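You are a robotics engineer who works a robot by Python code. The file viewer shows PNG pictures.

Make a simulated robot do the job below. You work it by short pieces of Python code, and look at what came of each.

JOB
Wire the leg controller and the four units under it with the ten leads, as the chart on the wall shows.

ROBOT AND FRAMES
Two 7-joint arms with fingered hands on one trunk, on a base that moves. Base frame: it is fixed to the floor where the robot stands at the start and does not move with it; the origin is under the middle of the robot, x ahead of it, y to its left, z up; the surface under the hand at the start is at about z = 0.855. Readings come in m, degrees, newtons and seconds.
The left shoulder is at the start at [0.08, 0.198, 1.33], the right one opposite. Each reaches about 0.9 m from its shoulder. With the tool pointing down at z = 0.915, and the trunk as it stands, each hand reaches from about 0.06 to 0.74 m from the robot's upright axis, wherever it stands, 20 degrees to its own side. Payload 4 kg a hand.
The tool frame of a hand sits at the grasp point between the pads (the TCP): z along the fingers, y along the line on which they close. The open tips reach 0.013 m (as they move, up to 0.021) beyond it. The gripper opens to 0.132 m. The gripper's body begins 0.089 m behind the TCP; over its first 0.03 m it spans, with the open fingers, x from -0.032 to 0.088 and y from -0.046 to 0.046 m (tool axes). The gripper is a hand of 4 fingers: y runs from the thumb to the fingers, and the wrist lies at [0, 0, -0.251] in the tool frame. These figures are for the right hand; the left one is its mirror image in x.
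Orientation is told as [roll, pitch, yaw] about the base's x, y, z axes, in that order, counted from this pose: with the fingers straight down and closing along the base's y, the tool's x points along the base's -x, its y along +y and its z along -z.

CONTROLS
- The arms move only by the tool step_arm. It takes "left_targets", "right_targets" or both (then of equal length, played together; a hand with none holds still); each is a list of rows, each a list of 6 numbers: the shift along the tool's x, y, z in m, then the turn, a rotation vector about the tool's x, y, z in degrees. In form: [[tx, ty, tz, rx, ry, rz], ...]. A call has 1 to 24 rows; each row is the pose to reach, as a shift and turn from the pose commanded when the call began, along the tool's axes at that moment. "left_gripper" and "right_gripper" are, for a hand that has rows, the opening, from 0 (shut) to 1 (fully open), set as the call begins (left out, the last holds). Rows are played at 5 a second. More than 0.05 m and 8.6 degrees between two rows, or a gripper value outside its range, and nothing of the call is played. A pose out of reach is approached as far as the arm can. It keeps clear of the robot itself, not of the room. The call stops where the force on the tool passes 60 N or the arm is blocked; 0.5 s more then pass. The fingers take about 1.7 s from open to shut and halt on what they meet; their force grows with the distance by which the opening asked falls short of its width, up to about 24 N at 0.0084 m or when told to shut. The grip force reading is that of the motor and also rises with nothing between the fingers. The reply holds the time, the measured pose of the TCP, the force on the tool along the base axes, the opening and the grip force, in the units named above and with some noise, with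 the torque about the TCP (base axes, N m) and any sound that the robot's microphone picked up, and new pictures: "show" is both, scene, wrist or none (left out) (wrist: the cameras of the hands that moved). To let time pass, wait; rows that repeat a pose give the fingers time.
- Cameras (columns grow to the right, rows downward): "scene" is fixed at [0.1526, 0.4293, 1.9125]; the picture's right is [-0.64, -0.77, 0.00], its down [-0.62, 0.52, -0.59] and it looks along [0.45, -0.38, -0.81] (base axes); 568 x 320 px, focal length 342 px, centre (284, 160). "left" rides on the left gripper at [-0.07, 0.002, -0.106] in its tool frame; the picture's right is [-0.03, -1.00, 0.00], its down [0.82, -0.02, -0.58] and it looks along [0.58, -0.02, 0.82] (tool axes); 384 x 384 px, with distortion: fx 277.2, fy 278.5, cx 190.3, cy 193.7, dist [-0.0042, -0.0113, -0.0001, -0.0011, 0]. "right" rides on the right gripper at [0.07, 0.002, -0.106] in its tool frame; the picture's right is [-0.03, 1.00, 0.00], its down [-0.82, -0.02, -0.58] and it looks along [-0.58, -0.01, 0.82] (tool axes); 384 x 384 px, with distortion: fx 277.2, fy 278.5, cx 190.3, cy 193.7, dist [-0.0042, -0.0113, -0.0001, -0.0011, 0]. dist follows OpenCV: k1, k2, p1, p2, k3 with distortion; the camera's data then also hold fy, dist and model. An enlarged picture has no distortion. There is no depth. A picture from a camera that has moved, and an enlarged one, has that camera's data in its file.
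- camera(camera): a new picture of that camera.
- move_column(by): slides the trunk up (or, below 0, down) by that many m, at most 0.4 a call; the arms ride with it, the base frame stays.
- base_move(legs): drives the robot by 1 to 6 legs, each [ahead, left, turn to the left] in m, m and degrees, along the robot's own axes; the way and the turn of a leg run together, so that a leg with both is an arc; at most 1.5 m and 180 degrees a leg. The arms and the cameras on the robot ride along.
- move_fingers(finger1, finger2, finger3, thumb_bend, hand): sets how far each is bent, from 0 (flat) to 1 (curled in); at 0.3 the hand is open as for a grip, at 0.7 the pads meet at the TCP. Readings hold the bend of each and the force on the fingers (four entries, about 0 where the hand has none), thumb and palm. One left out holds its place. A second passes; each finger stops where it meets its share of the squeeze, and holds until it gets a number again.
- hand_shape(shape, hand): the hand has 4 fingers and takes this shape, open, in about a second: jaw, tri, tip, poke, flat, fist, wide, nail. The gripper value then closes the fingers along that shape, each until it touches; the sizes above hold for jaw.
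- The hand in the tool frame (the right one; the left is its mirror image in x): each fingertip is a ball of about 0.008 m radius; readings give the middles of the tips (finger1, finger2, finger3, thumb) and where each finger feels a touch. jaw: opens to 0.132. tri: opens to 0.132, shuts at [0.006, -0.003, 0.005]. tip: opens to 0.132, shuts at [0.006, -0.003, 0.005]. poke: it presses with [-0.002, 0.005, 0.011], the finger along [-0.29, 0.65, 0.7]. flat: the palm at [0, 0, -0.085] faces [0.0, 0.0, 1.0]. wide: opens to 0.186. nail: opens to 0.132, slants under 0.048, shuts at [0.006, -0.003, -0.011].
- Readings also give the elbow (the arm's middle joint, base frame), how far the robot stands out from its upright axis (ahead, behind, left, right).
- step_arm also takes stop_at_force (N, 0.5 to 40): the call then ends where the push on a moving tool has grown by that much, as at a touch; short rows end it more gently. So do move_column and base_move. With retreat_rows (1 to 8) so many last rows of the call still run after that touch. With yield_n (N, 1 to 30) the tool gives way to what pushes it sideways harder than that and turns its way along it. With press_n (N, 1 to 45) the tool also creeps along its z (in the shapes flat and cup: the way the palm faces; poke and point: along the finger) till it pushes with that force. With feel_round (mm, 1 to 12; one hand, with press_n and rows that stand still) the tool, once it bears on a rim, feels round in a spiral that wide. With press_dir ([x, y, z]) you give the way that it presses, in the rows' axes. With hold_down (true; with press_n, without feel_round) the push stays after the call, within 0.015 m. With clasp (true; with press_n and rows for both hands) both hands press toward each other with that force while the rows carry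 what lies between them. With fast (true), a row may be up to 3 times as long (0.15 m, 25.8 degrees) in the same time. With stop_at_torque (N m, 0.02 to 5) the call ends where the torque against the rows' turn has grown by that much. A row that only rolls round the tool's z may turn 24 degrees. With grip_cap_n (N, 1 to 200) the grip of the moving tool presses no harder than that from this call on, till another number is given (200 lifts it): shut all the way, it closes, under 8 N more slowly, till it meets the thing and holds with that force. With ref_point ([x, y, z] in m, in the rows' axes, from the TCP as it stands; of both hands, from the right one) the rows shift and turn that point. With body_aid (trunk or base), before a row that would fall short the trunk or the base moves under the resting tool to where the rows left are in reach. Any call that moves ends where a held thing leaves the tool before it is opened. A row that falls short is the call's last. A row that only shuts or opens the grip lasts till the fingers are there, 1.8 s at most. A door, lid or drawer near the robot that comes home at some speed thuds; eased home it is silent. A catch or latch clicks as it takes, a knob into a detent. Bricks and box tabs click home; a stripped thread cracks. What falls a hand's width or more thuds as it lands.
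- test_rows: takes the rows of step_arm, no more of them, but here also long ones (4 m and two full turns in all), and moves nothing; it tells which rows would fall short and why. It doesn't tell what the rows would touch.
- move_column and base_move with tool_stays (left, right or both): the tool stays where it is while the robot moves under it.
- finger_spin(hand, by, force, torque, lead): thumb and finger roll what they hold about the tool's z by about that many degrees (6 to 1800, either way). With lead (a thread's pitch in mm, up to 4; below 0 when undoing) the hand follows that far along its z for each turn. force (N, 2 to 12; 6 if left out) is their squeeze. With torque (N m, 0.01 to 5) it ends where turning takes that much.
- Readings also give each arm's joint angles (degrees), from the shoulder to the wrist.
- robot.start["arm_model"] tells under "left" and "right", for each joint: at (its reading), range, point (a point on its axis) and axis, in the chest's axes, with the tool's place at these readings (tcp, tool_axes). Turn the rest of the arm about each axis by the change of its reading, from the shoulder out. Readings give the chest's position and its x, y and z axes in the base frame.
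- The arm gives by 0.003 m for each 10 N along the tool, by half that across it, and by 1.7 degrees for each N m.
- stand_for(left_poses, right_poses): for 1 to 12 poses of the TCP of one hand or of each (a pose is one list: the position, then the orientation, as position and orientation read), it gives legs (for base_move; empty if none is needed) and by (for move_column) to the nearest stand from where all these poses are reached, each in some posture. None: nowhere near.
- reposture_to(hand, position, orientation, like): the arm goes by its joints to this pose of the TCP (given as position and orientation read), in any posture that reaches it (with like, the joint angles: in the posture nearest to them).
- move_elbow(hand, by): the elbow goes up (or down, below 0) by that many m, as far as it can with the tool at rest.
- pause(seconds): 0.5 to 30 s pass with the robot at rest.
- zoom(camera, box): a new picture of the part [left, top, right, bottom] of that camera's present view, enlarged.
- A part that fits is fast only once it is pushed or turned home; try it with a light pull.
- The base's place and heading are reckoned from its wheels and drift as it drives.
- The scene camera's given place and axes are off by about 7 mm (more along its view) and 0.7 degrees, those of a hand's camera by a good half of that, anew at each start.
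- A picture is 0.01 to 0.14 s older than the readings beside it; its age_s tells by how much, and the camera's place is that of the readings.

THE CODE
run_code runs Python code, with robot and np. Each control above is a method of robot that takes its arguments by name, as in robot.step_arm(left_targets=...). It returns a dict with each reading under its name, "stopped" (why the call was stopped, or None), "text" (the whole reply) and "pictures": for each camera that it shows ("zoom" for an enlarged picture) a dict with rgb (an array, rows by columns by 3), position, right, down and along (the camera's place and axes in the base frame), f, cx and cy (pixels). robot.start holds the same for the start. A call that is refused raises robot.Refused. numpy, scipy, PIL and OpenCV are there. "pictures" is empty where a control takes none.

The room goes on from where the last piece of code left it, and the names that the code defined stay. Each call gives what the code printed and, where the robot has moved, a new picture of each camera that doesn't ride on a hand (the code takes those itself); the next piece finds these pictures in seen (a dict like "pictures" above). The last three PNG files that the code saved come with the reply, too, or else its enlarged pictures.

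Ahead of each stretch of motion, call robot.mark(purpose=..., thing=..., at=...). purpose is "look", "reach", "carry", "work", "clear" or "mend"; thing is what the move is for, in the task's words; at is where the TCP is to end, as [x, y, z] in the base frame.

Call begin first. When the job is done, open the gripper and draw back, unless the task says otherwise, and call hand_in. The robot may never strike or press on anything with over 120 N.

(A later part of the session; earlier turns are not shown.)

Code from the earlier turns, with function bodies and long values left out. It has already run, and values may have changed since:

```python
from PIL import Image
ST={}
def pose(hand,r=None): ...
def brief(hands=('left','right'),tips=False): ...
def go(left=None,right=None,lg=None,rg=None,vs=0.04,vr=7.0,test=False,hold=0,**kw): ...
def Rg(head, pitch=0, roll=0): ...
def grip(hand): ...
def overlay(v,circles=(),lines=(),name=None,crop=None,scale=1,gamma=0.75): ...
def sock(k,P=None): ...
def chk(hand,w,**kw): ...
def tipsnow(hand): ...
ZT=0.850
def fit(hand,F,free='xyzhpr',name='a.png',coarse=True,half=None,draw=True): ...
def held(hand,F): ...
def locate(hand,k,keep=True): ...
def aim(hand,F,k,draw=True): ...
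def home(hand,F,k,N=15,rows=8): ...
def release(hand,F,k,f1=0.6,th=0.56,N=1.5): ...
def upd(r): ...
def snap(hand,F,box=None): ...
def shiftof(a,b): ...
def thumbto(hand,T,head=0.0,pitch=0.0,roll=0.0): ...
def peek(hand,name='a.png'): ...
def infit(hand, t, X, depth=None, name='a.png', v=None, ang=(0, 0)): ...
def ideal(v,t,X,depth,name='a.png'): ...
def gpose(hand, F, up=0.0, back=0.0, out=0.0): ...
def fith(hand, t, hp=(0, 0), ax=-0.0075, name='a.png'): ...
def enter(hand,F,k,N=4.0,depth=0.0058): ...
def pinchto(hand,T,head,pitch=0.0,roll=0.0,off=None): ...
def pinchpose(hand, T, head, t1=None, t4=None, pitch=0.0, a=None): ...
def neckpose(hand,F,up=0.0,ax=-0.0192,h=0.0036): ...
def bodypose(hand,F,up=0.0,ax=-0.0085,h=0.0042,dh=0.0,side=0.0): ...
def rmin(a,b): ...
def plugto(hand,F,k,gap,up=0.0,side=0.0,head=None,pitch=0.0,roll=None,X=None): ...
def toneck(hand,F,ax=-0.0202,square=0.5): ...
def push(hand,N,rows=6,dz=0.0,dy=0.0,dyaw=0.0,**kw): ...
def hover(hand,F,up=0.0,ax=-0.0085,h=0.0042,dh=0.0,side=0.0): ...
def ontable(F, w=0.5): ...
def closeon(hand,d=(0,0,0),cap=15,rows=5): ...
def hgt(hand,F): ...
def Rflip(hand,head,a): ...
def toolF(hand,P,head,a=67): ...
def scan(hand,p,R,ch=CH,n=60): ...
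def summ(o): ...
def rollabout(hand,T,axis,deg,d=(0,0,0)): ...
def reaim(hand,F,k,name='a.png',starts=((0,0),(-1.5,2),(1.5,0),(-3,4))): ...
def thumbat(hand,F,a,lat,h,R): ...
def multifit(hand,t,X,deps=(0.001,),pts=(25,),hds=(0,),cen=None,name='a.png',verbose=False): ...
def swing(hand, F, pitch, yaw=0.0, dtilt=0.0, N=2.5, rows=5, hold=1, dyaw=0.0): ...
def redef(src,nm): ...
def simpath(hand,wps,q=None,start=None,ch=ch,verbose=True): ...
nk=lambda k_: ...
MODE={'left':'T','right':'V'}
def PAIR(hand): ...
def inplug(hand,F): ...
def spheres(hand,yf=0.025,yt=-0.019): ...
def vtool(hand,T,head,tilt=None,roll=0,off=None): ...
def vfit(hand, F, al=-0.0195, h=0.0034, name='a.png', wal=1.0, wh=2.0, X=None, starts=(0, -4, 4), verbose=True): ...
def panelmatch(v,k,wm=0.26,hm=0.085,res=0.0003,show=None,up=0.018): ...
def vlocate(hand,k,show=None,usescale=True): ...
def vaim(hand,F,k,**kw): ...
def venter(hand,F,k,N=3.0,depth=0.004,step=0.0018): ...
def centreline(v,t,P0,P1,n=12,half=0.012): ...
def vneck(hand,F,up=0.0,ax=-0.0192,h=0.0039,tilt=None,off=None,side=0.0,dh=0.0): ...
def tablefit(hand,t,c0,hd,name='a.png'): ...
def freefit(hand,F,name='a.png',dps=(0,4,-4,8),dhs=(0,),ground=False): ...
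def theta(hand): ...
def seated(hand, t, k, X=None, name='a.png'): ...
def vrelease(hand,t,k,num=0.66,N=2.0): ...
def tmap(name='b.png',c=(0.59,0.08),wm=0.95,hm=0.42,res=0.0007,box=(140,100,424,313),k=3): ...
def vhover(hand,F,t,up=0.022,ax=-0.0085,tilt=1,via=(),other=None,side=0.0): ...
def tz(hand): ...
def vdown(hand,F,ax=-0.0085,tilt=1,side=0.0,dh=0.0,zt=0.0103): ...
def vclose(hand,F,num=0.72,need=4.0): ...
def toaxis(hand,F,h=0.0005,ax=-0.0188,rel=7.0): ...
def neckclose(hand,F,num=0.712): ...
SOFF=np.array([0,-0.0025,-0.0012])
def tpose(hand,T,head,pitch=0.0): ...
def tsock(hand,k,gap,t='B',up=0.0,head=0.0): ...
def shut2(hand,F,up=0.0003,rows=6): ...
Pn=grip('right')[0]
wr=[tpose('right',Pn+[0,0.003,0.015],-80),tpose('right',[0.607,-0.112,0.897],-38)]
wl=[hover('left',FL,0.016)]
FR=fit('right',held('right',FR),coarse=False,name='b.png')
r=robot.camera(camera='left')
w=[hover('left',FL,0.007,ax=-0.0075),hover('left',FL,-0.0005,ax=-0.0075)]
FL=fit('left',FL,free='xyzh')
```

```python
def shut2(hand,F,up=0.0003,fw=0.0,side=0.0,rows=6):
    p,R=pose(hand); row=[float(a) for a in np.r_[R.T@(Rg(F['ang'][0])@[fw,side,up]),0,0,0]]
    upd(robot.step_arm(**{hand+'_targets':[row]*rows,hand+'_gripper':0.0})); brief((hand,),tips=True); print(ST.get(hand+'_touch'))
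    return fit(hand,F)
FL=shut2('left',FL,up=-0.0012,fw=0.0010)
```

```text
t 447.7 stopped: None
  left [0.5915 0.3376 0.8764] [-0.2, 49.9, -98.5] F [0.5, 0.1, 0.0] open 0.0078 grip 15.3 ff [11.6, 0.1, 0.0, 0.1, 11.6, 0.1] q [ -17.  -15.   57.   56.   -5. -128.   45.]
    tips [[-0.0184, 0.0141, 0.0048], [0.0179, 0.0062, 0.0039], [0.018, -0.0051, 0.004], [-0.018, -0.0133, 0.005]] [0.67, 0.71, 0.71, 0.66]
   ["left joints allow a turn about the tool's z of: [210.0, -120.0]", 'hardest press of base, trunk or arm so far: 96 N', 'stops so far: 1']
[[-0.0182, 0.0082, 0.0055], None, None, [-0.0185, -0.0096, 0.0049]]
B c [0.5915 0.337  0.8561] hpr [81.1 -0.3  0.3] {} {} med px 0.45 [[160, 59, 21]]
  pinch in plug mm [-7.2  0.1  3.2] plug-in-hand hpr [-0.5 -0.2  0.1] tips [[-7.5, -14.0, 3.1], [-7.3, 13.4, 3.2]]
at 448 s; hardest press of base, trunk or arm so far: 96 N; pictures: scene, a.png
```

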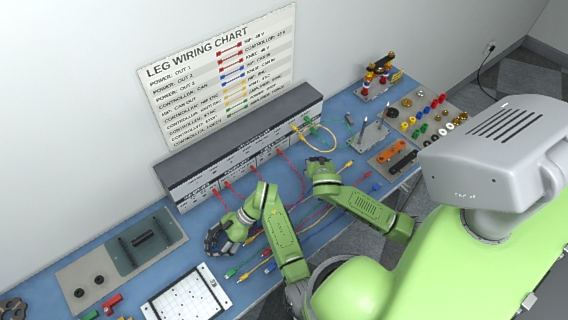

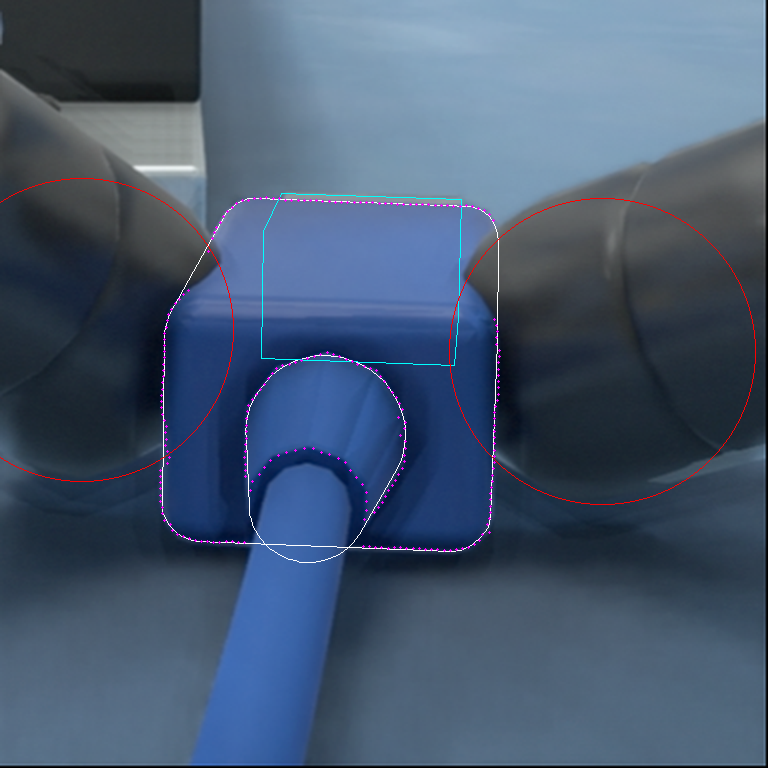

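```python
robot.mark(purpose='carry',thing='blue lead to HIP CAN OUT and KNEE CAN IN',at=tsock('left','h_canout',0.003)[0].tolist())
PL=grip('left')[0]; PR=grip('right')[0]
wl=[tpose('left',PL+[-0.003,-0.004,0.025],78),tpose('left',[0.595,0.312,0.965],50)]
wr=[tpose('right',PR+[-0.005,0.004,0.012],-35),tpose('right',[0.60,-0.08,0.965],-22)]
go(left=wl,right=wr,test=True)
upd(robot.move_fingers(finger3=0.38,finger2=1.0,hand='right')); upd(robot.move_fingers(finger3=0.38,finger2=1.0,hand='left'))
go(left=wl,right=wr,vs=0.02,vr=5); brief(tips=True); print(ST['right_elbow'],ST['left_elbow'])
s=tmap('b.png')
```

```text
5 rows: every row is in reach
left fingertips at the last pose, as now bent (base frame): [[0.606, 0.303, 0.966], [0.614, 0.325, 0.994], [0.606, 0.332, 0.994], [0.585, 0.321, 0.966]]
right fingertips at the last pose, as now bent (base frame): [[0.605, -0.066, 0.967], [0.623, -0.083, 0.995], [0.62, -0.092, 0.994], [0.594, -0.092, 0.966]]
t 452.1 stopped: None
  left [0.5997 0.3177 0.9831] [0.3, 50.3, -130.1] F [0.2, -1.2, 0.2] open 0.0125 grip 10.0 ff [10.1, 0.0, 0.1, 0.1, 10.0, 0.0] q [ -18.  -36.   68.   85.   -9. -112.    2.]
    tips [[-0.0184, 0.0141, 0.0048], [0.0177, -0.0193, -0.0137], [0.0178, -0.0414, 0.01], [-0.018, -0.0133, 0.005]] [0.66, 0.86, 0.49, 0.66]
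  right [ 0.6066 -0.083   0.9838] [0.2, -49.8, -22.2] F [-0.6, -0.1, -0.5] open 0.0124 grip 10.4 ff [10.3, 0.1, 0.0, 0.1, 10.3, 0.1] q [-25. -44.  70.  92.  -5. -96. -20.]
    tips [[0.0182, 0.015, 0.0051], [-0.0185, -0.0193, -0.013], [-0.0174, -0.0434, 0.0096], [0.0194, -0.0135, 0.0043]] [0.66, 0.86, 0.48, 0.66]
   ["left joints allow a turn about the tool's z of: [170.0, -170.0]", "right joints allow a turn about the tool's z of: [190.0, -150.0]", 'hardest press of base, trunk or arm so far: 96 N', 'stops so far: 1']
[0.1654, -0.1324, 1.0395] [0.2032, 0.2589, 1.0328]
at 452 s; hardest press of base, trunk or arm so far: 96 N; pictures: scene, b.png
```

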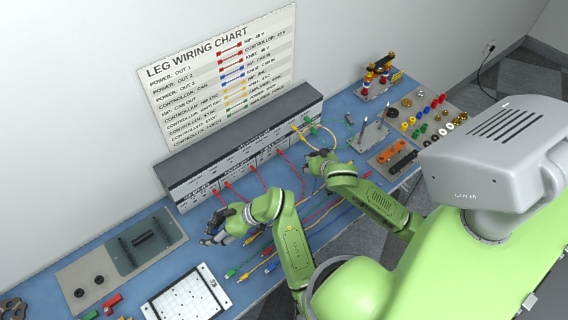

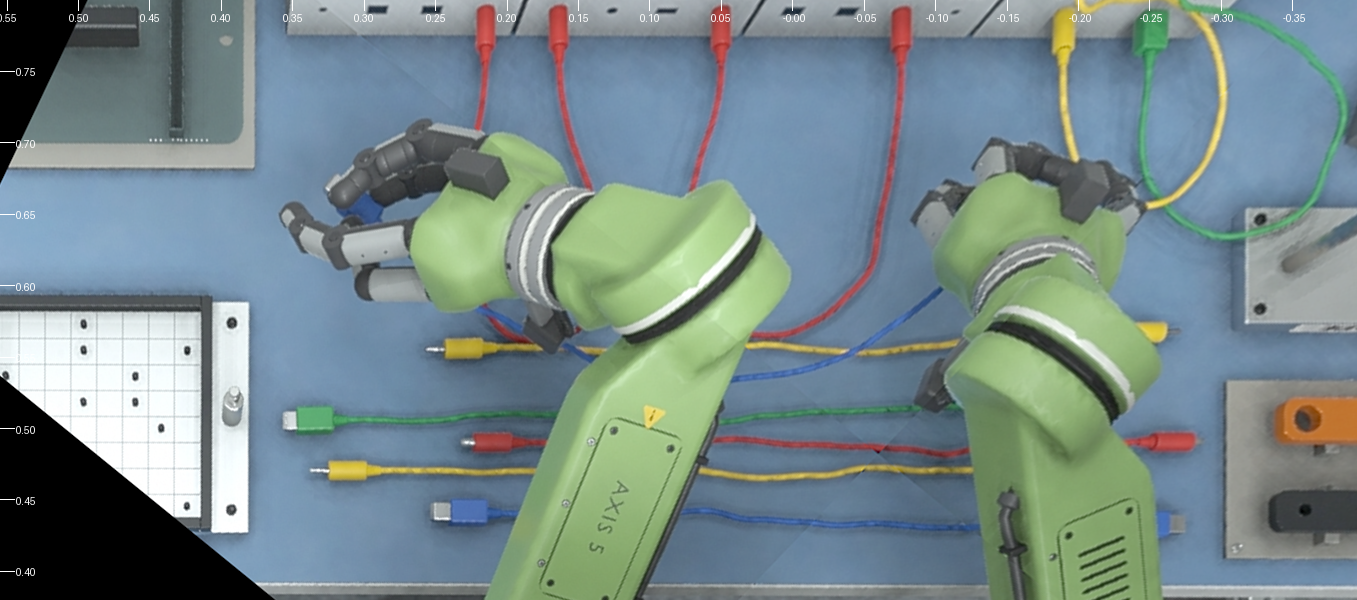

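```python
def tuck(hand):
    for i in range(3):
        if ST[hand+'_bend'][1]>0.96: break
        upd(robot.move_fingers(finger3=0.40,finger2=1.0,hand=hand)); print(hand,ST[hand+'_bend'],ST[hand+'_finger forces'])
    for i in range(4):
        b=ST[hand+'_bend'][2]
        if b>0.81: break
        upd(robot.move_fingers(finger3=1.0,hand=hand)); print(hand,ST[hand+'_bend'],ST[hand+'_finger forces'])
        if ST[hand+'_bend'][2]-b<0.02: break
    print(ST[hand+'_fingertips'])
tuck('right'); tuck('left')
FR=fit('right',held('right',FR),coarse=False,name='b.png'); FL=fit('left',held('left',FL),coarse=False)
```

```text
right [0.66, 0.9, 0.4, 0.66] [10.4, 0.0, 0.1, 0.0, 10.3, 0.0]
right [0.66, 0.96, 0.4, 0.68] [9.9, 0.1, 0.0, 0.0, 9.8, 0.1]
right [0.66, 1.0, 0.4, 0.37] [10.0, 0.0, 0.0, 0.1, 9.9, 0.0]
right [0.66, 1.0, 0.71, 0.37] [11.0, 0.0, 0.1, 0.0, 11.0, 0.0]
right [0.66, 0.99, 0.83, 0.37] [11.0, 0.0, 0.1, 0.0, 11.0, 0.0]
[[0.0182, 0.0142, 0.0046], [-0.018, -0.0184, -0.0439], [-0.0175, 0.0097, -0.0142], [0.0194, -0.0135, 0.0043]]
left [0.66, 0.9, 0.4, 0.66] [10.1, 0.0, 0.0, 0.1, 10.1, 0.0]
left [0.67, 0.96, 0.4, 0.67] [10.0, 0.1, 0.0, 0.0, 10.0, 0.0]
left [0.67, 1.0, 0.4, 0.37] [10.1, 0.1, 0.0, 0.0, 10.0, 0.0]
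left [0.67, 1.0, 0.71, 0.37] [11.2, 0.0, 0.0, 0.0, 11.1, 0.1]
left [0.67, 1.0, 0.83, 0.37] [11.1, 0.1, 0.1, 0.0, 11.0, 0.1]
[[-0.0184, 0.0141, 0.0048], [0.0179, -0.0205, -0.0439], [0.0179, 0.0105, -0.0148], [-0.018, -0.0133, 0.005]]
B c [ 0.6051 -0.0813  0.9628] hpr [-24.6   0.7  -1.9] {} {} med px 0.29 [[148, 58, 21]]
  pinch in plug mm [-5.2 -1.3  3.8] plug-in-hand hpr [-2.6  1.  -2.1] tips [[-6.3, 12.8, 4.4], [-6.0, -14.9, 2.7]]
B c [0.5997 0.3158 0.9624] hpr [50.6  0.9  0.9] {} {} med px 0.45 [[155, 57, 21]]
  pinch in plug mm [-6.2  0.1  2.8] plug-in-hand hpr [0.8 0.6 1.1] tips [[-6.8, -14.0, 2.9], [-6.0, 13.4, 2.6]]
at 463 s; hardest press of base, trunk or arm so far: 96 N; pictures: scene, b.png, a.png
```

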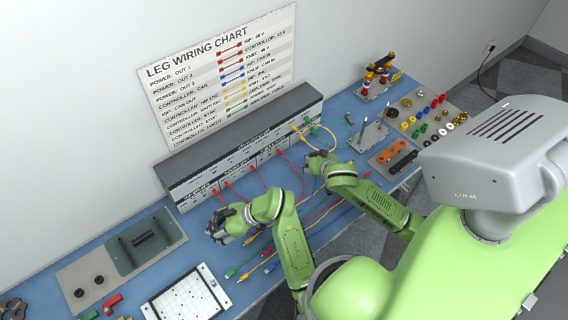

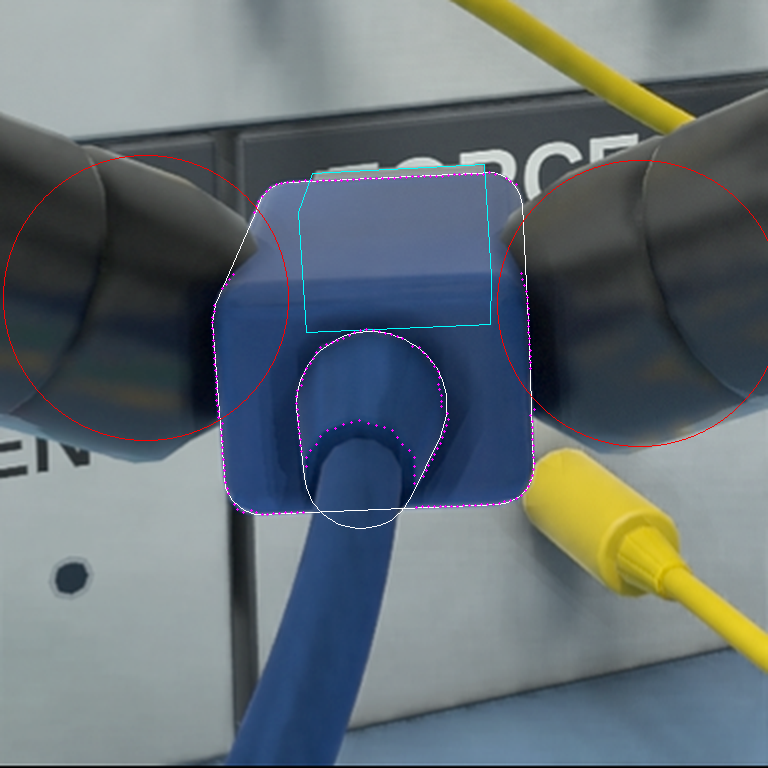

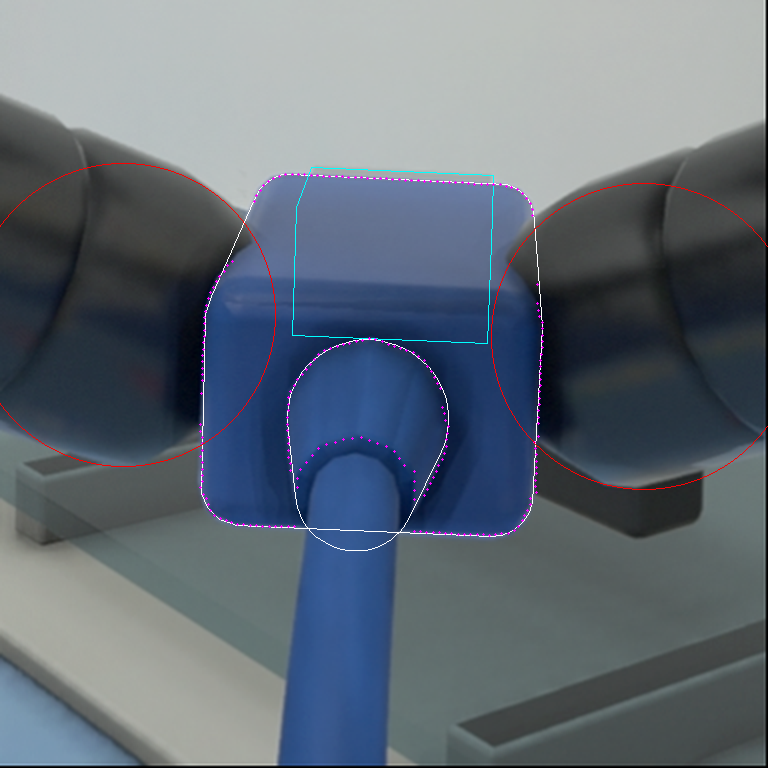

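```python
wl=[tpose('left',[0.655,0.29,0.96],22),plugto('left',FL,'h_canout',0.034,up=0.036,side=0.006,X=sock('h_canout')+SOFF)]
wr=[tpose('right',[0.655,-0.035,0.96],-10),plugto('right',FR,'k_canin',0.034,up=0.036,side=-0.008,X=sock('k_canin')+SOFF)]
chk('left',wl); chk('right',wr)
go(left=wl,right=wr,vs=0.025,vr=6,hold=1); brief(); print(ST['right_elbow'],ST['left_elbow'])
XL,vl_=locate('left','h_canout'); XR,vr_=locate('right','k_canin')
Image.fromarray(overlay(vl_,[(XL,0.002,'red')],scale=1.2)).save('a.png'); Image.fromarray(overlay(vr_,[(XR,0.002,'red')],scale=1.2)).save('b.png')
s=tmap('c.png')
```

```text
left clearance mm {}
right clearance mm {}
t 465.2 stopped: None
  left [0.7188 0.2634 0.9364] [1.6, 49.2, -179.7] F [0.3, -0.7, 0.2] open 0.0122 grip 10.7 ff [11.0, 0.0, 0.0, 0.0, 10.9, 0.1] q [  0. -26.  59.  78.  22. -73. -70.]
  right [0.7185 0.0022 0.938 ] [3.1, -49.1, 0.0] F [0.2, -1.1, 0.0] open 0.0124 grip 10.5 ff [10.9, 0.0, 0.0, 0.0, 10.9, 0.0] q [-18. -22.  61.  71.   8. -73. -52.]
   ["left joints allow a turn about the tool's z of: [100.0, -250.0]", "right joints allow a turn about the tool's z of: [220.0, -120.0]", 'hardest press of base, trunk or arm so far: 96 N', 'stops so far: 1']
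[0.2446, -0.1022, 1.0297] [0.229, 0.2685, 1.0213]
  h_canout offset [ 2.28 -1.59] matched to scene 0.95 {'h_enc': [2.93, -1.86], 'h_canin': [2.62, -1.85]}
  k_canin offset [ 0.55 -0.86] matched to scene 0.94 {'p_stop': [0.35, -0.89], 'k_canout': [0.6, -0.85]}
at 465 s; hardest press of base, trunk or arm so far: 96 N; pictures: scene, a.png, b.png, c.png
```

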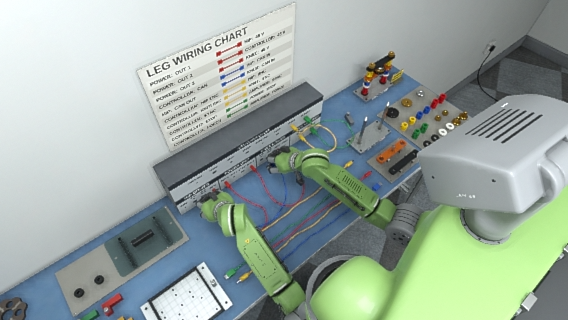

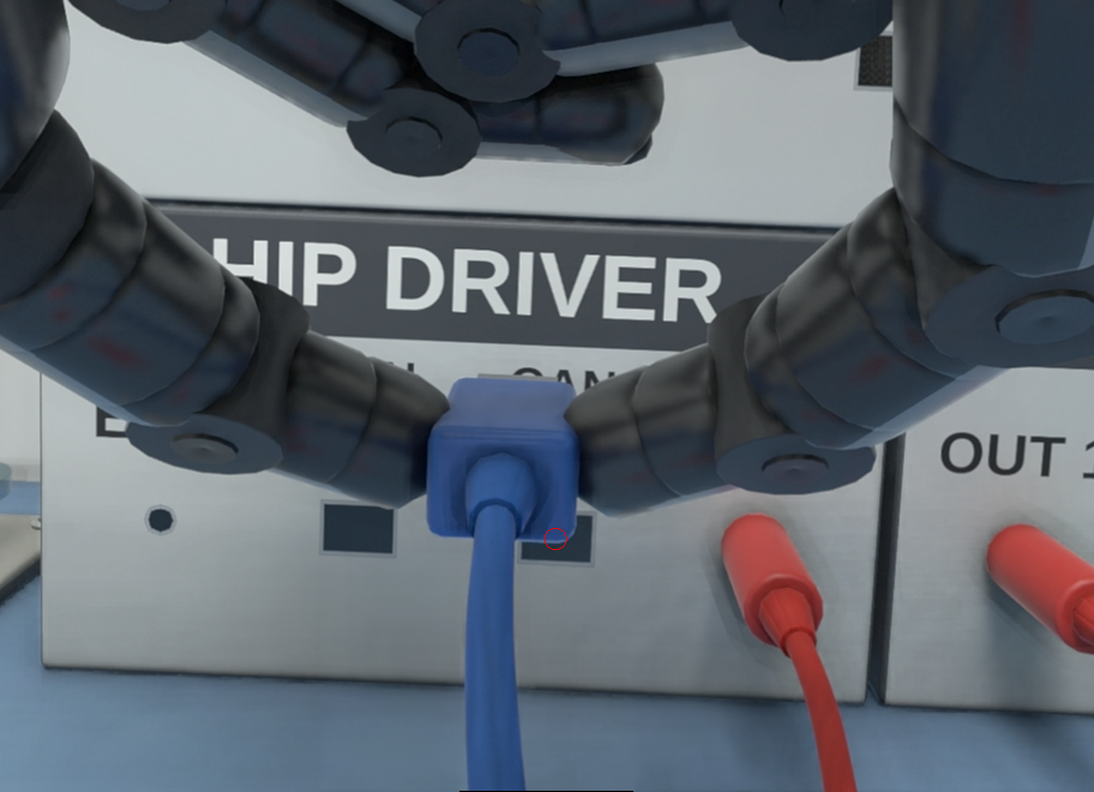

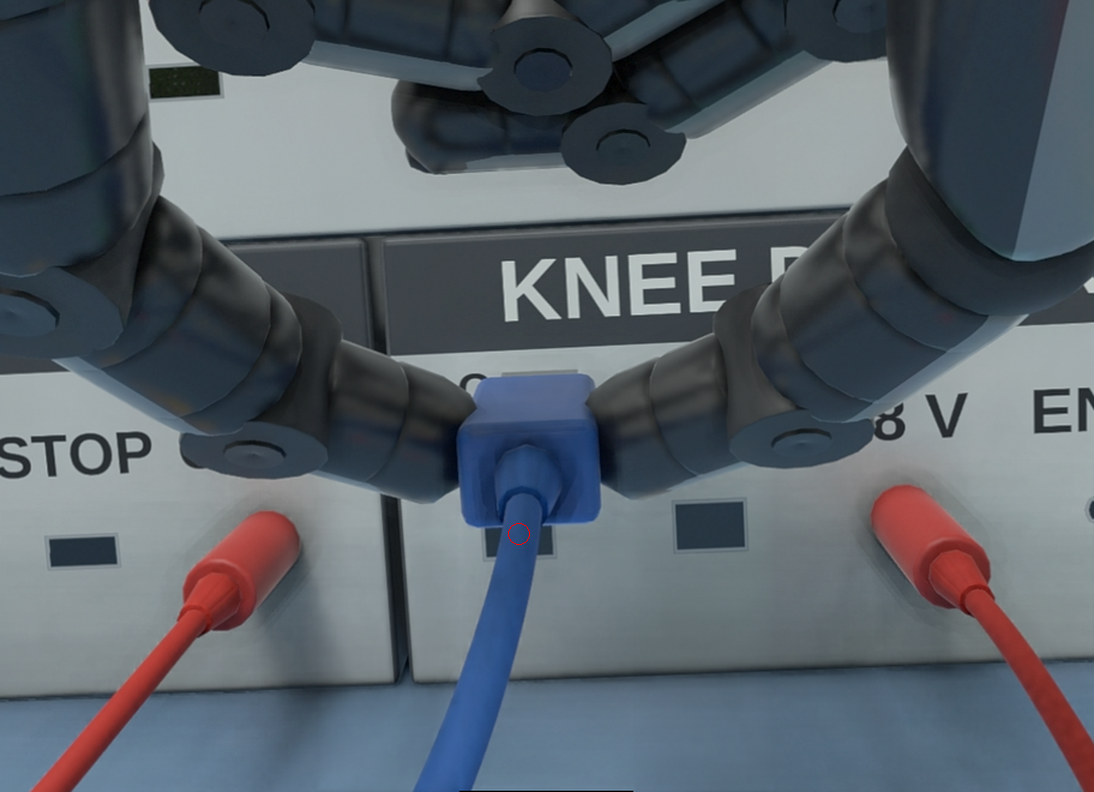

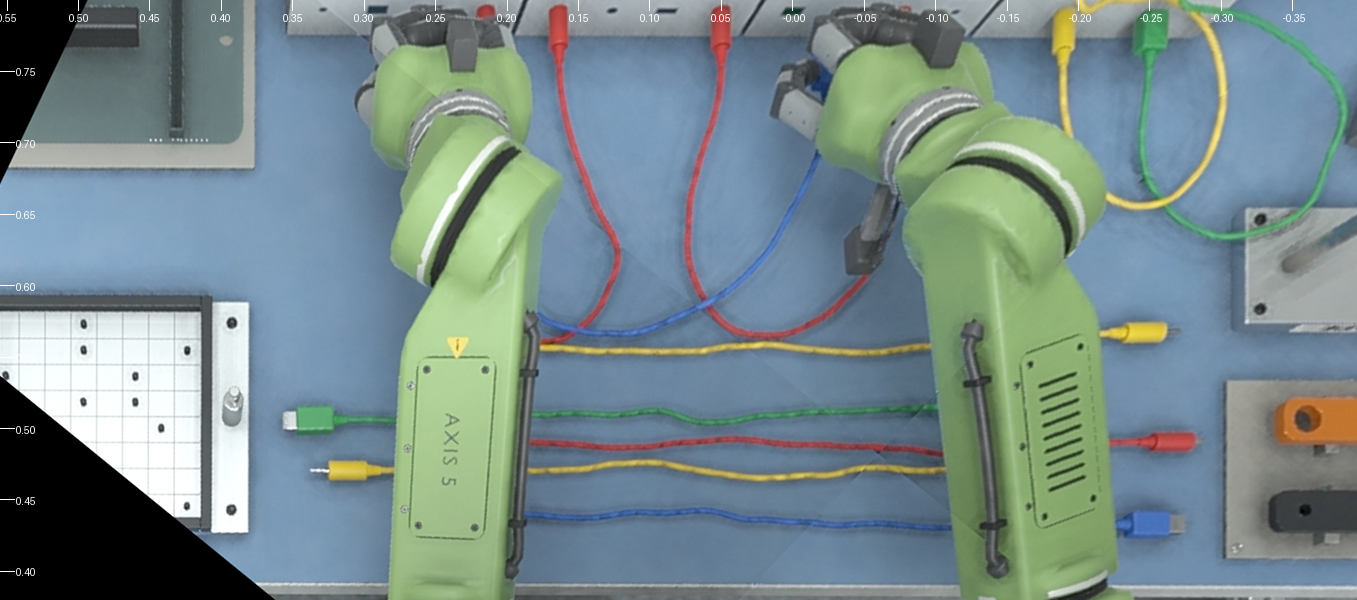

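```python
FR=fit('right',held('right',FR),coarse=False,draw=False); FL=fit('left',held('left',FL),coarse=False,draw=False)
wl=[plugto('left',FL,'h_canout',0.012,up=0.006,X=XL),plugto('left',FL,'h_canout',0.003,X=XL)]
wr=[plugto('right',FR,'k_canin',0.012,up=0.006,X=XR),plugto('right',FR,'k_canin',0.003,X=XR)]
chk('left',wl); chk('right',wr)
go(left=wl,right=wr,vs=0.010,vr=3,hold=2); brief(); print(ST.get('left_touch'),ST.get('right_touch'))
FR=aim('right',FR,'k_canin'); import shutil; shutil.copy('a.png','b.png'); FL=aim('left',FL,'h_canout')
```

```text
B c [0.7158 0.0038 0.9173] hpr [-0.2  0.3 -0.3] {} {} med px 0.29 [[163, 57, 21]]
  pinch in plug mm [-5.3 -1.3  3.8] plug-in-hand hpr [-2.6  1.3 -2.2] tips [[-6.4, 12.8, 4.5], [-6.1, -14.9, 2.7]]
B c [0.7165 0.263  0.9167] hpr [-0.5  0.3  0.2] {} {} med px 0.40 [[155, 54, 21]]
  pinch in plug mm [-5.7  0.2  2.8] plug-in-hand hpr [0.4 1.1 1.2] tips [[-6.2, -13.9, 3.0], [-5.6, 13.5, 2.6]]
left clearance mm {'panel': (15.5, 'f3_0'), 'table': (27.4, 'f1_0')}
right clearance mm {'panel': (14.7, 'f3_0'), 'table': (28.1, 'f1_0')}
t 466.8 stopped: None
  left [0.7503 0.256  0.9024] [2.1, 48.8, -179.1] F [-1.0, -0.4, -0.5] open 0.0122 grip 11.2 ff [10.9, 0.1, 0.0, 0.0, 10.9, 0.1] q [ -1. -18.  54.  70.  19. -67. -71.]
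  right [0.75   0.0086 0.9007] [3.1, -49.1, 0.0] F [0.0, -0.1, -1.0] open 0.0124 grip 11.4 ff [10.9, 0.0, 0.0, 0.1, 10.8, 0.0] q [-18. -14.  55.  63.   5. -66. -53.]
   ["left joints allow a turn about the tool's z of: [100.0, -240.0]", "right joints allow a turn about the tool's z of: [220.0, -120.0]", 'hardest press of base, trunk or arm so far: 96 N', 'stops so far: 1']
[[-0.0183, 0.0093, 0.0048], None, None, [-0.018, -0.01, 0.0054]] [[0.0181, 0.0085, 0.0047], None, None, [0.0196, -0.008, 0.0062]]
B c [0.7475 0.0102 0.88  ] hpr [-0.2 -0.  -0.2] {} {} med px 0.37 [[157, 55, 21]]
  pinch in plug mm [-5.5 -1.4  3.9] plug-in-hand hpr [-2.5  0.9 -2.2] tips [[-6.6, 12.8, 4.5], [-6.4, -14.9, 2.7]]
  k_canin offset [1.64 0.38] matched to scene 0.86 {}
  tip rel. socket (in, left, up) mm [-2.41 -0.33 -0.1 ] plug hpr [ 0.1 -0.  -0.2]
B c [0.7487 0.2556 0.8825] hpr [-0.1 -0.3 -0.3] {} {} med px 0.39 [[161, 55, 20]]
  pinch in plug mm [-6.5  0.1  3. ] plug-in-hand hpr [0.6 0.9 1. ] tips [[-7.0, -14.0, 3.1], [-6.3, 13.3, 2.8]]
  h_canout offset [ 1.93 -1.28] matched to scene 0.88 {}
  tip rel. socket (in, left, up) mm [-2.19 -0.58  0.67] plug hpr [ 0.1 -0.3 -0.3]
at 467 s; hardest press of base, trunk or arm so far: 96 N; pictures: scene, b.png, a.png
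```

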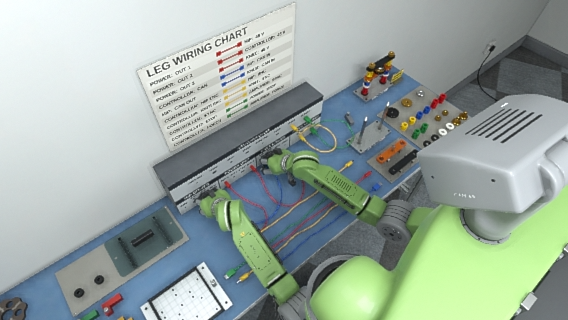

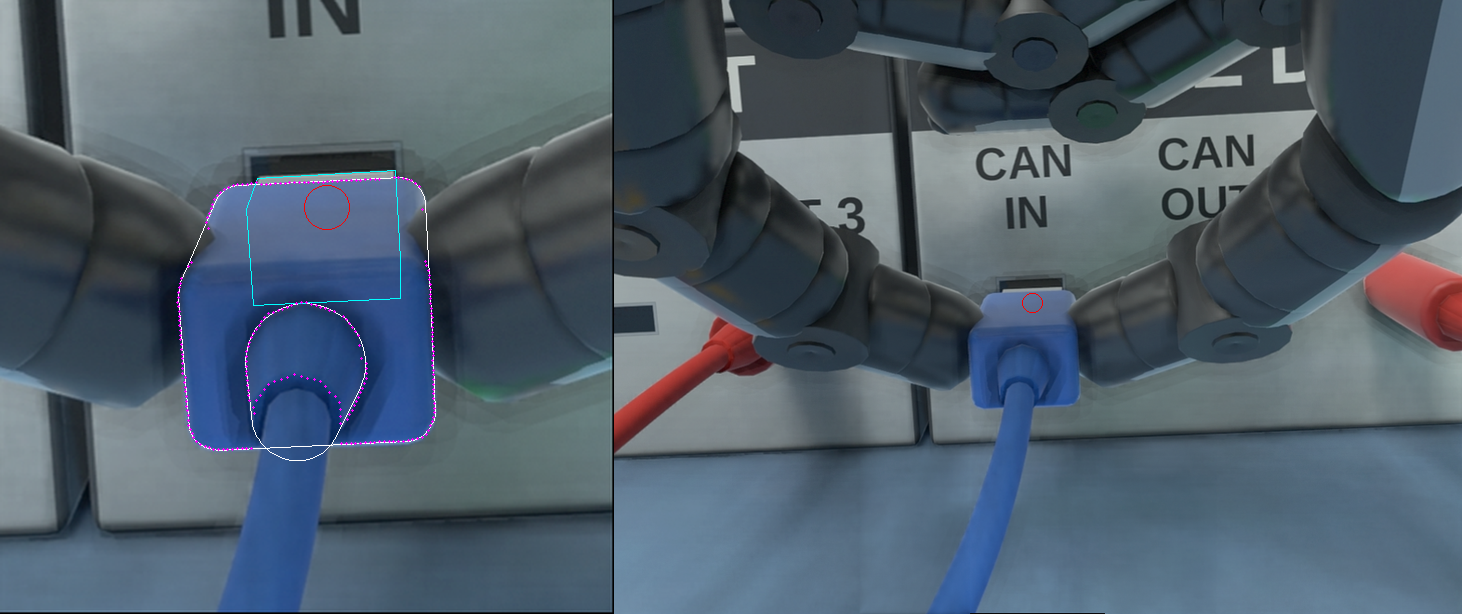

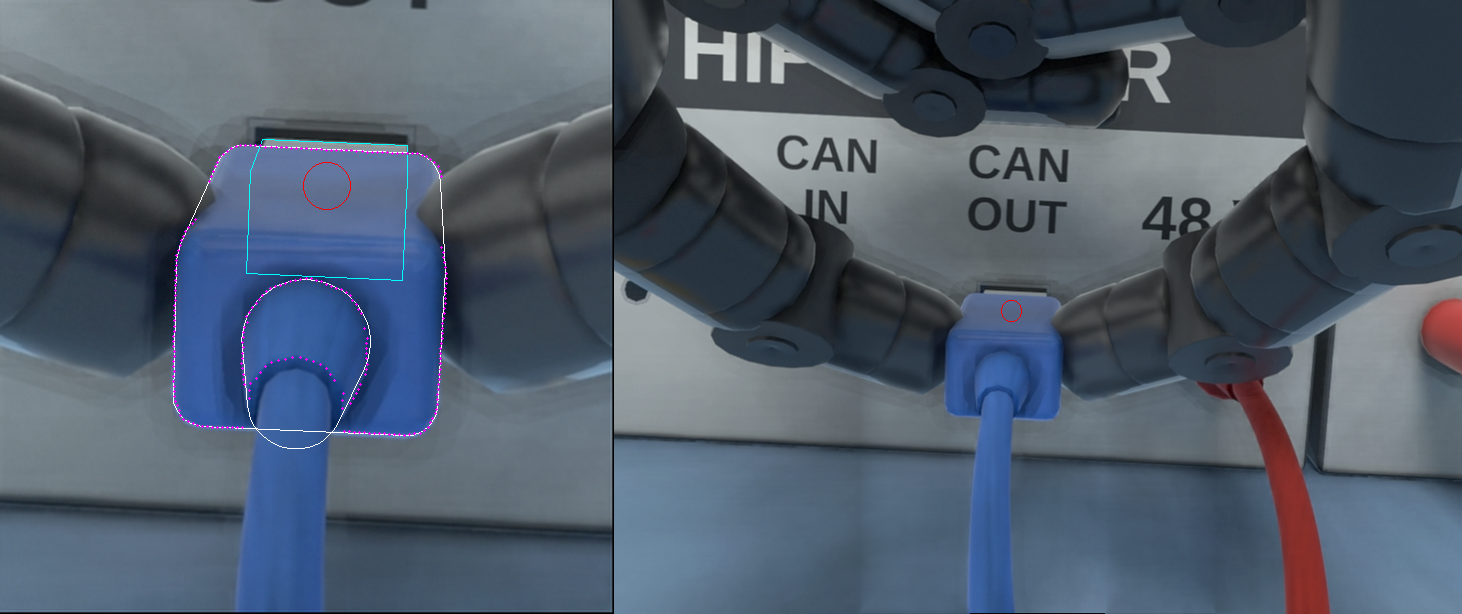

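```python
FL['e']=np.array([-0.0022,-0.0004,0.0005])
FL=enter('left',FL,'h_canout',N=4,depth=0.007); print(ST.get('left_touch'))
```

```text
enter: moved [ 6.3  0.9 -1.7] F [-2.4, 0.0, -0.5] ff [11.2, 0.0, 0.0, 0.0, 11.5, 0.1] [] stopped in row 4 ( of 4
B c [0.7547 0.2565 0.881 ] hpr [ 0.4  1.1 -0.5] {} {} med px 0.34 [[161, 57, 20]]
  pinch in plug mm [-6.1  0.1  3. ] plug-in-hand hpr [1.1 2.4 0.9] tips [[-6.8, -14.0, 3.0], [-5.9, 13.4, 2.8]]
  h_canout offset [ 1.11 -0.57] matched to scene 0.90 {}
  tip rel. socket (in, left, up) mm [ 3.78 -0.25  0.48] plug hpr [ 0.6  1.1 -0.5]
[[-0.0177, 0.0089, 0.0052], None, None, [-0.0185, -0.0093, 0.0049]]
at 469 s; hardest press of base, trunk or arm so far: 96 N; pictures: scene, a.png
```

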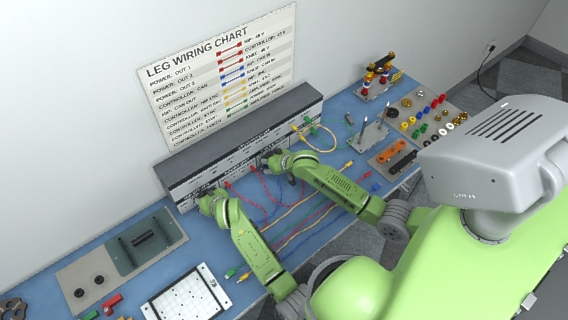

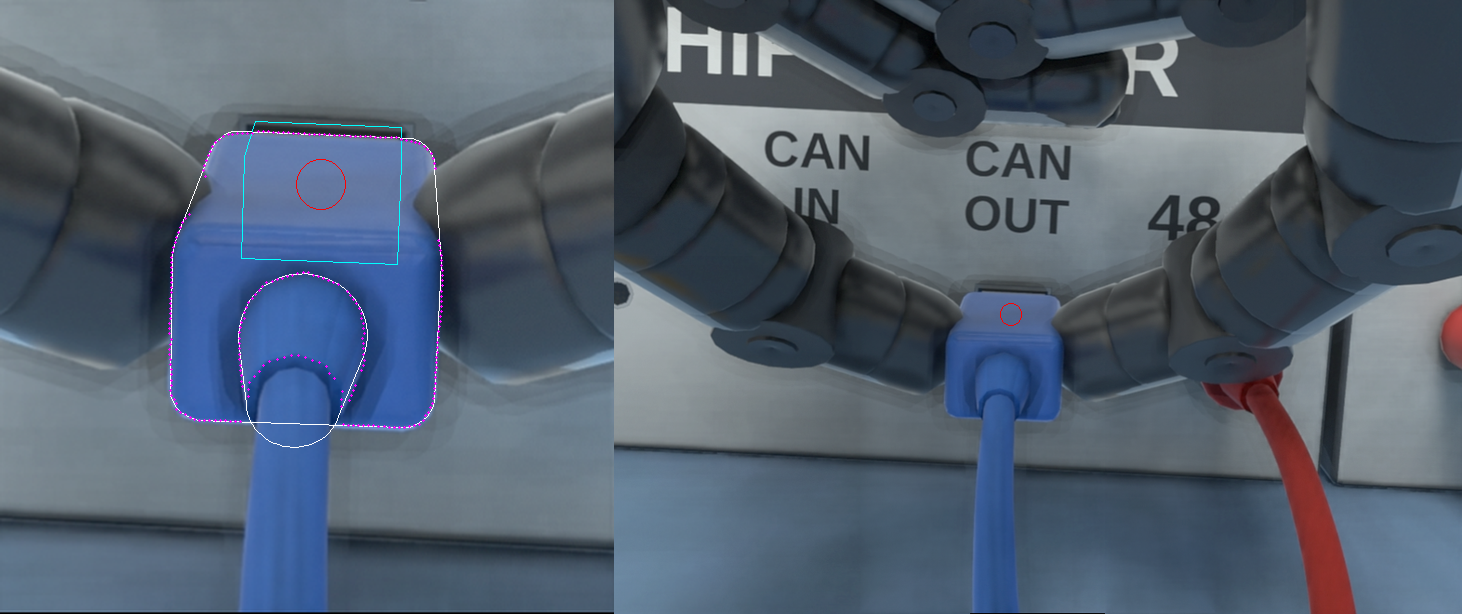

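```python
FL=home('left',FL,'h_canout',N=15,rows=8); print(ST.get('left_touch'),ST['left_fingertips'])
```

```text
home: moved [ 7.5 -0.2 -0.1] F [-9.2, 0.5, 1.3] ff [13.1, 0.0, 0.0, 0.0, 12.9, 0.0] [] None
B c [0.7607 0.2562 0.8812] hpr [ 0.9  0.2 -0.6] {} {} med px 0.39 [[162, 56, 19]]
  pinch in plug mm [-4.8  0.2  2.7] plug-in-hand hpr [1.7 1.9 0.6] tips [[-6.2, -13.4, 4.0], [-3.8, 13.0, 3.4]]
  h_canout offset [ 1.21 -0.53] matched to scene 0.91 {}
  tip rel. socket (in, left, up) mm [ 9.85 -0.2   0.32] plug hpr [ 1.1  0.2 -0.6]
[[-0.0186, 0.009, 0.0035], None, None, [-0.0178, -0.008, 0.0052]] [[-0.0178, 0.0137, 0.0035], [0.0176, -0.0197, -0.0446], [0.0179, 0.0104, -0.0165], [-0.0169, -0.0128, 0.0049]]
at 471 s; hardest press of base, trunk or arm so far: 96 N; pictures: scene, a.png
```

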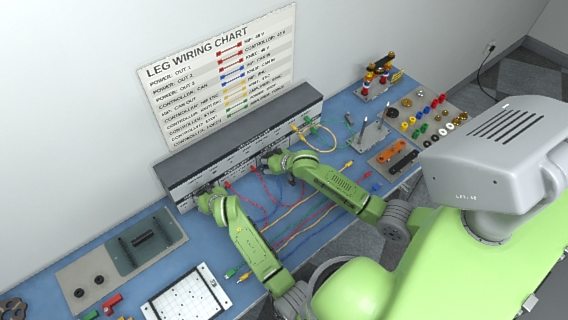

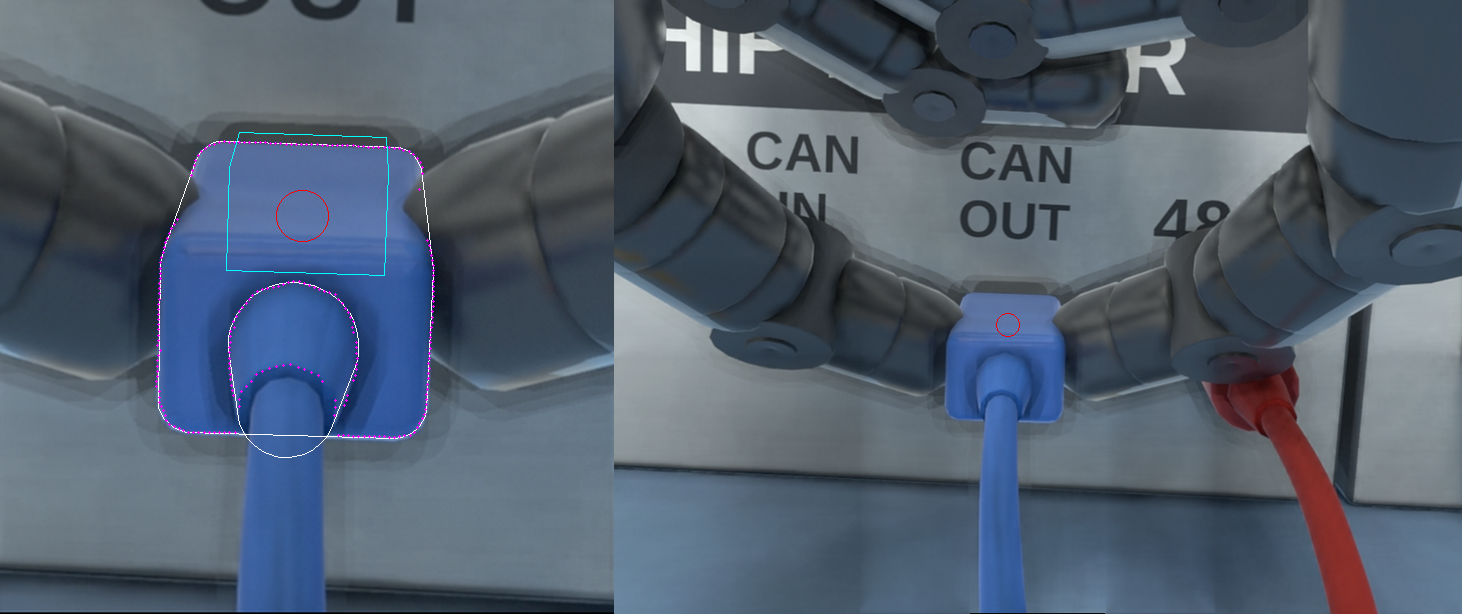

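```python
FL=home('left',FL,'h_canout',N=16,rows=6); print(ST.get('left_touch'),ST['left_fingertips'])
```

```text
home: moved [ 1.5 -0.6  0.9] F [-17.8, 0.4, 1.8] ff [14.0, 0.1, 0.1, 0.1, 12.3, 0.0] ['heard: snap'] None
B c [0.7621 0.2555 0.8821] hpr [ 0.1  0.1 -0.7] {} {} med px 0.44 [[162, 56, 21]]
  pinch in plug mm [-4.7  0.3  2.6] plug-in-hand hpr [0.9 1.7 0.6] tips [[-5.9, -13.4, 3.9], [-3.8, 13.1, 3.4]]
  h_canout offset [ 2.32 -1.39] matched to scene 0.90 {}
  tip rel. socket (in, left, up) mm [11.23 -0.14  0.31] plug hpr [ 0.3  0.1 -0.7]
[[-0.0185, 0.0083, 0.0048], None, None, [-0.018, -0.0081, 0.0046]] [[-0.0178, 0.0137, 0.0035], [0.0175, -0.0192, -0.0461], [0.018, 0.0099, -0.0173], [-0.0169, -0.0128, 0.0049]]
at 472 s; hardest press of base, trunk or arm so far: 96 N; pictures: scene, a.png
```

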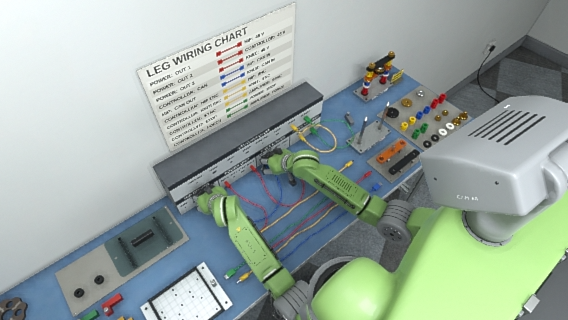

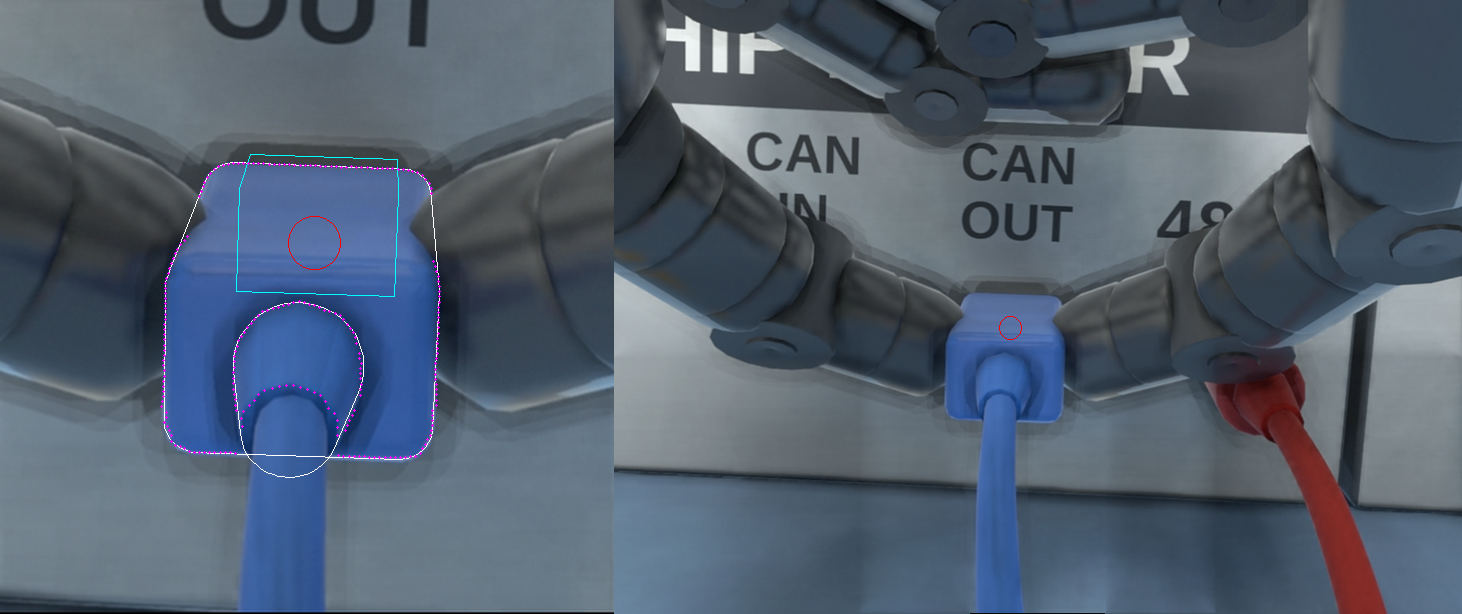

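```python
FL=release('left',FL,'h_canout',f1=0.63,th=0.58,N=2.0); print(ST.get('left_touch'))
FR=aim('right',FR,'k_canin')
```

```text
pull: moved mm [-1.5  0.1 -1.7] F [4.4, 0.3, -0.6] mean [0.01, 0.7, -0.13] [] None
B c [0.7631 0.2558 0.88  ] hpr [ 0.6  0.7 -0.4] {} {} med px 0.38 [[164, 55, 20]]
  pinch in plug mm [-6.9  0.2  3. ] plug-in-hand hpr [1.3 1.6 1. ] tips [[-7.6, -13.8, 3.2], [-6.9, 13.7, 2.3]]
  h_canout offset [1.91 0.42] matched to scene 0.88 {}
  tip rel. socket (in, left, up) mm [12.2  -0.06  0.27] plug hpr [ 0.9  0.7 -0.4]
t 474.5 stopped: None
  left [0.7624 0.2552 0.9003] [2.1, 48.7, -179.3] F [0.5, -1.4, 0.8] open 0.0253 grip 0.1 ff [0.4, 0.1, 0.0, 0.1, 0.0, 0.1] q [ -1. -15.  53.  68.  19. -66. -72.]
    tips [[-0.0184, 0.0154, 0.0063], [0.0183, -0.0203, -0.0447], [0.0179, 0.0106, -0.0173], [-0.0192, -0.0248, 0.0037]] [0.65, 1.0, 0.84, 0.38]
   ['hardest press of base, trunk or arm so far: 96 N', 'stops so far: 1']
[[-0.0187, 0.0082, 0.0068], None, None, None]
B c [0.7465 0.0103 0.8788] hpr [-0.2 -0.5  0.1] {} {} med px 0.37 [[161, 56, 20]]
  pinch in plug mm [-5.5 -1.4  3.9] plug-in-hand hpr [-2.5  0.9 -2.1] tips [[-6.5, 12.8, 4.5], [-6.3, -14.9, 2.8]]
  k_canin offset [1.15 1.28] matched to scene 0.90 {}
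  tip rel. socket (in, left, up) mm [-3.44 -0.74 -0.59] plug hpr [ 0.  -0.5  0.1]
at 474 s; hardest press of base, trunk or arm so far: 96 N; pictures: scene, a.png
```

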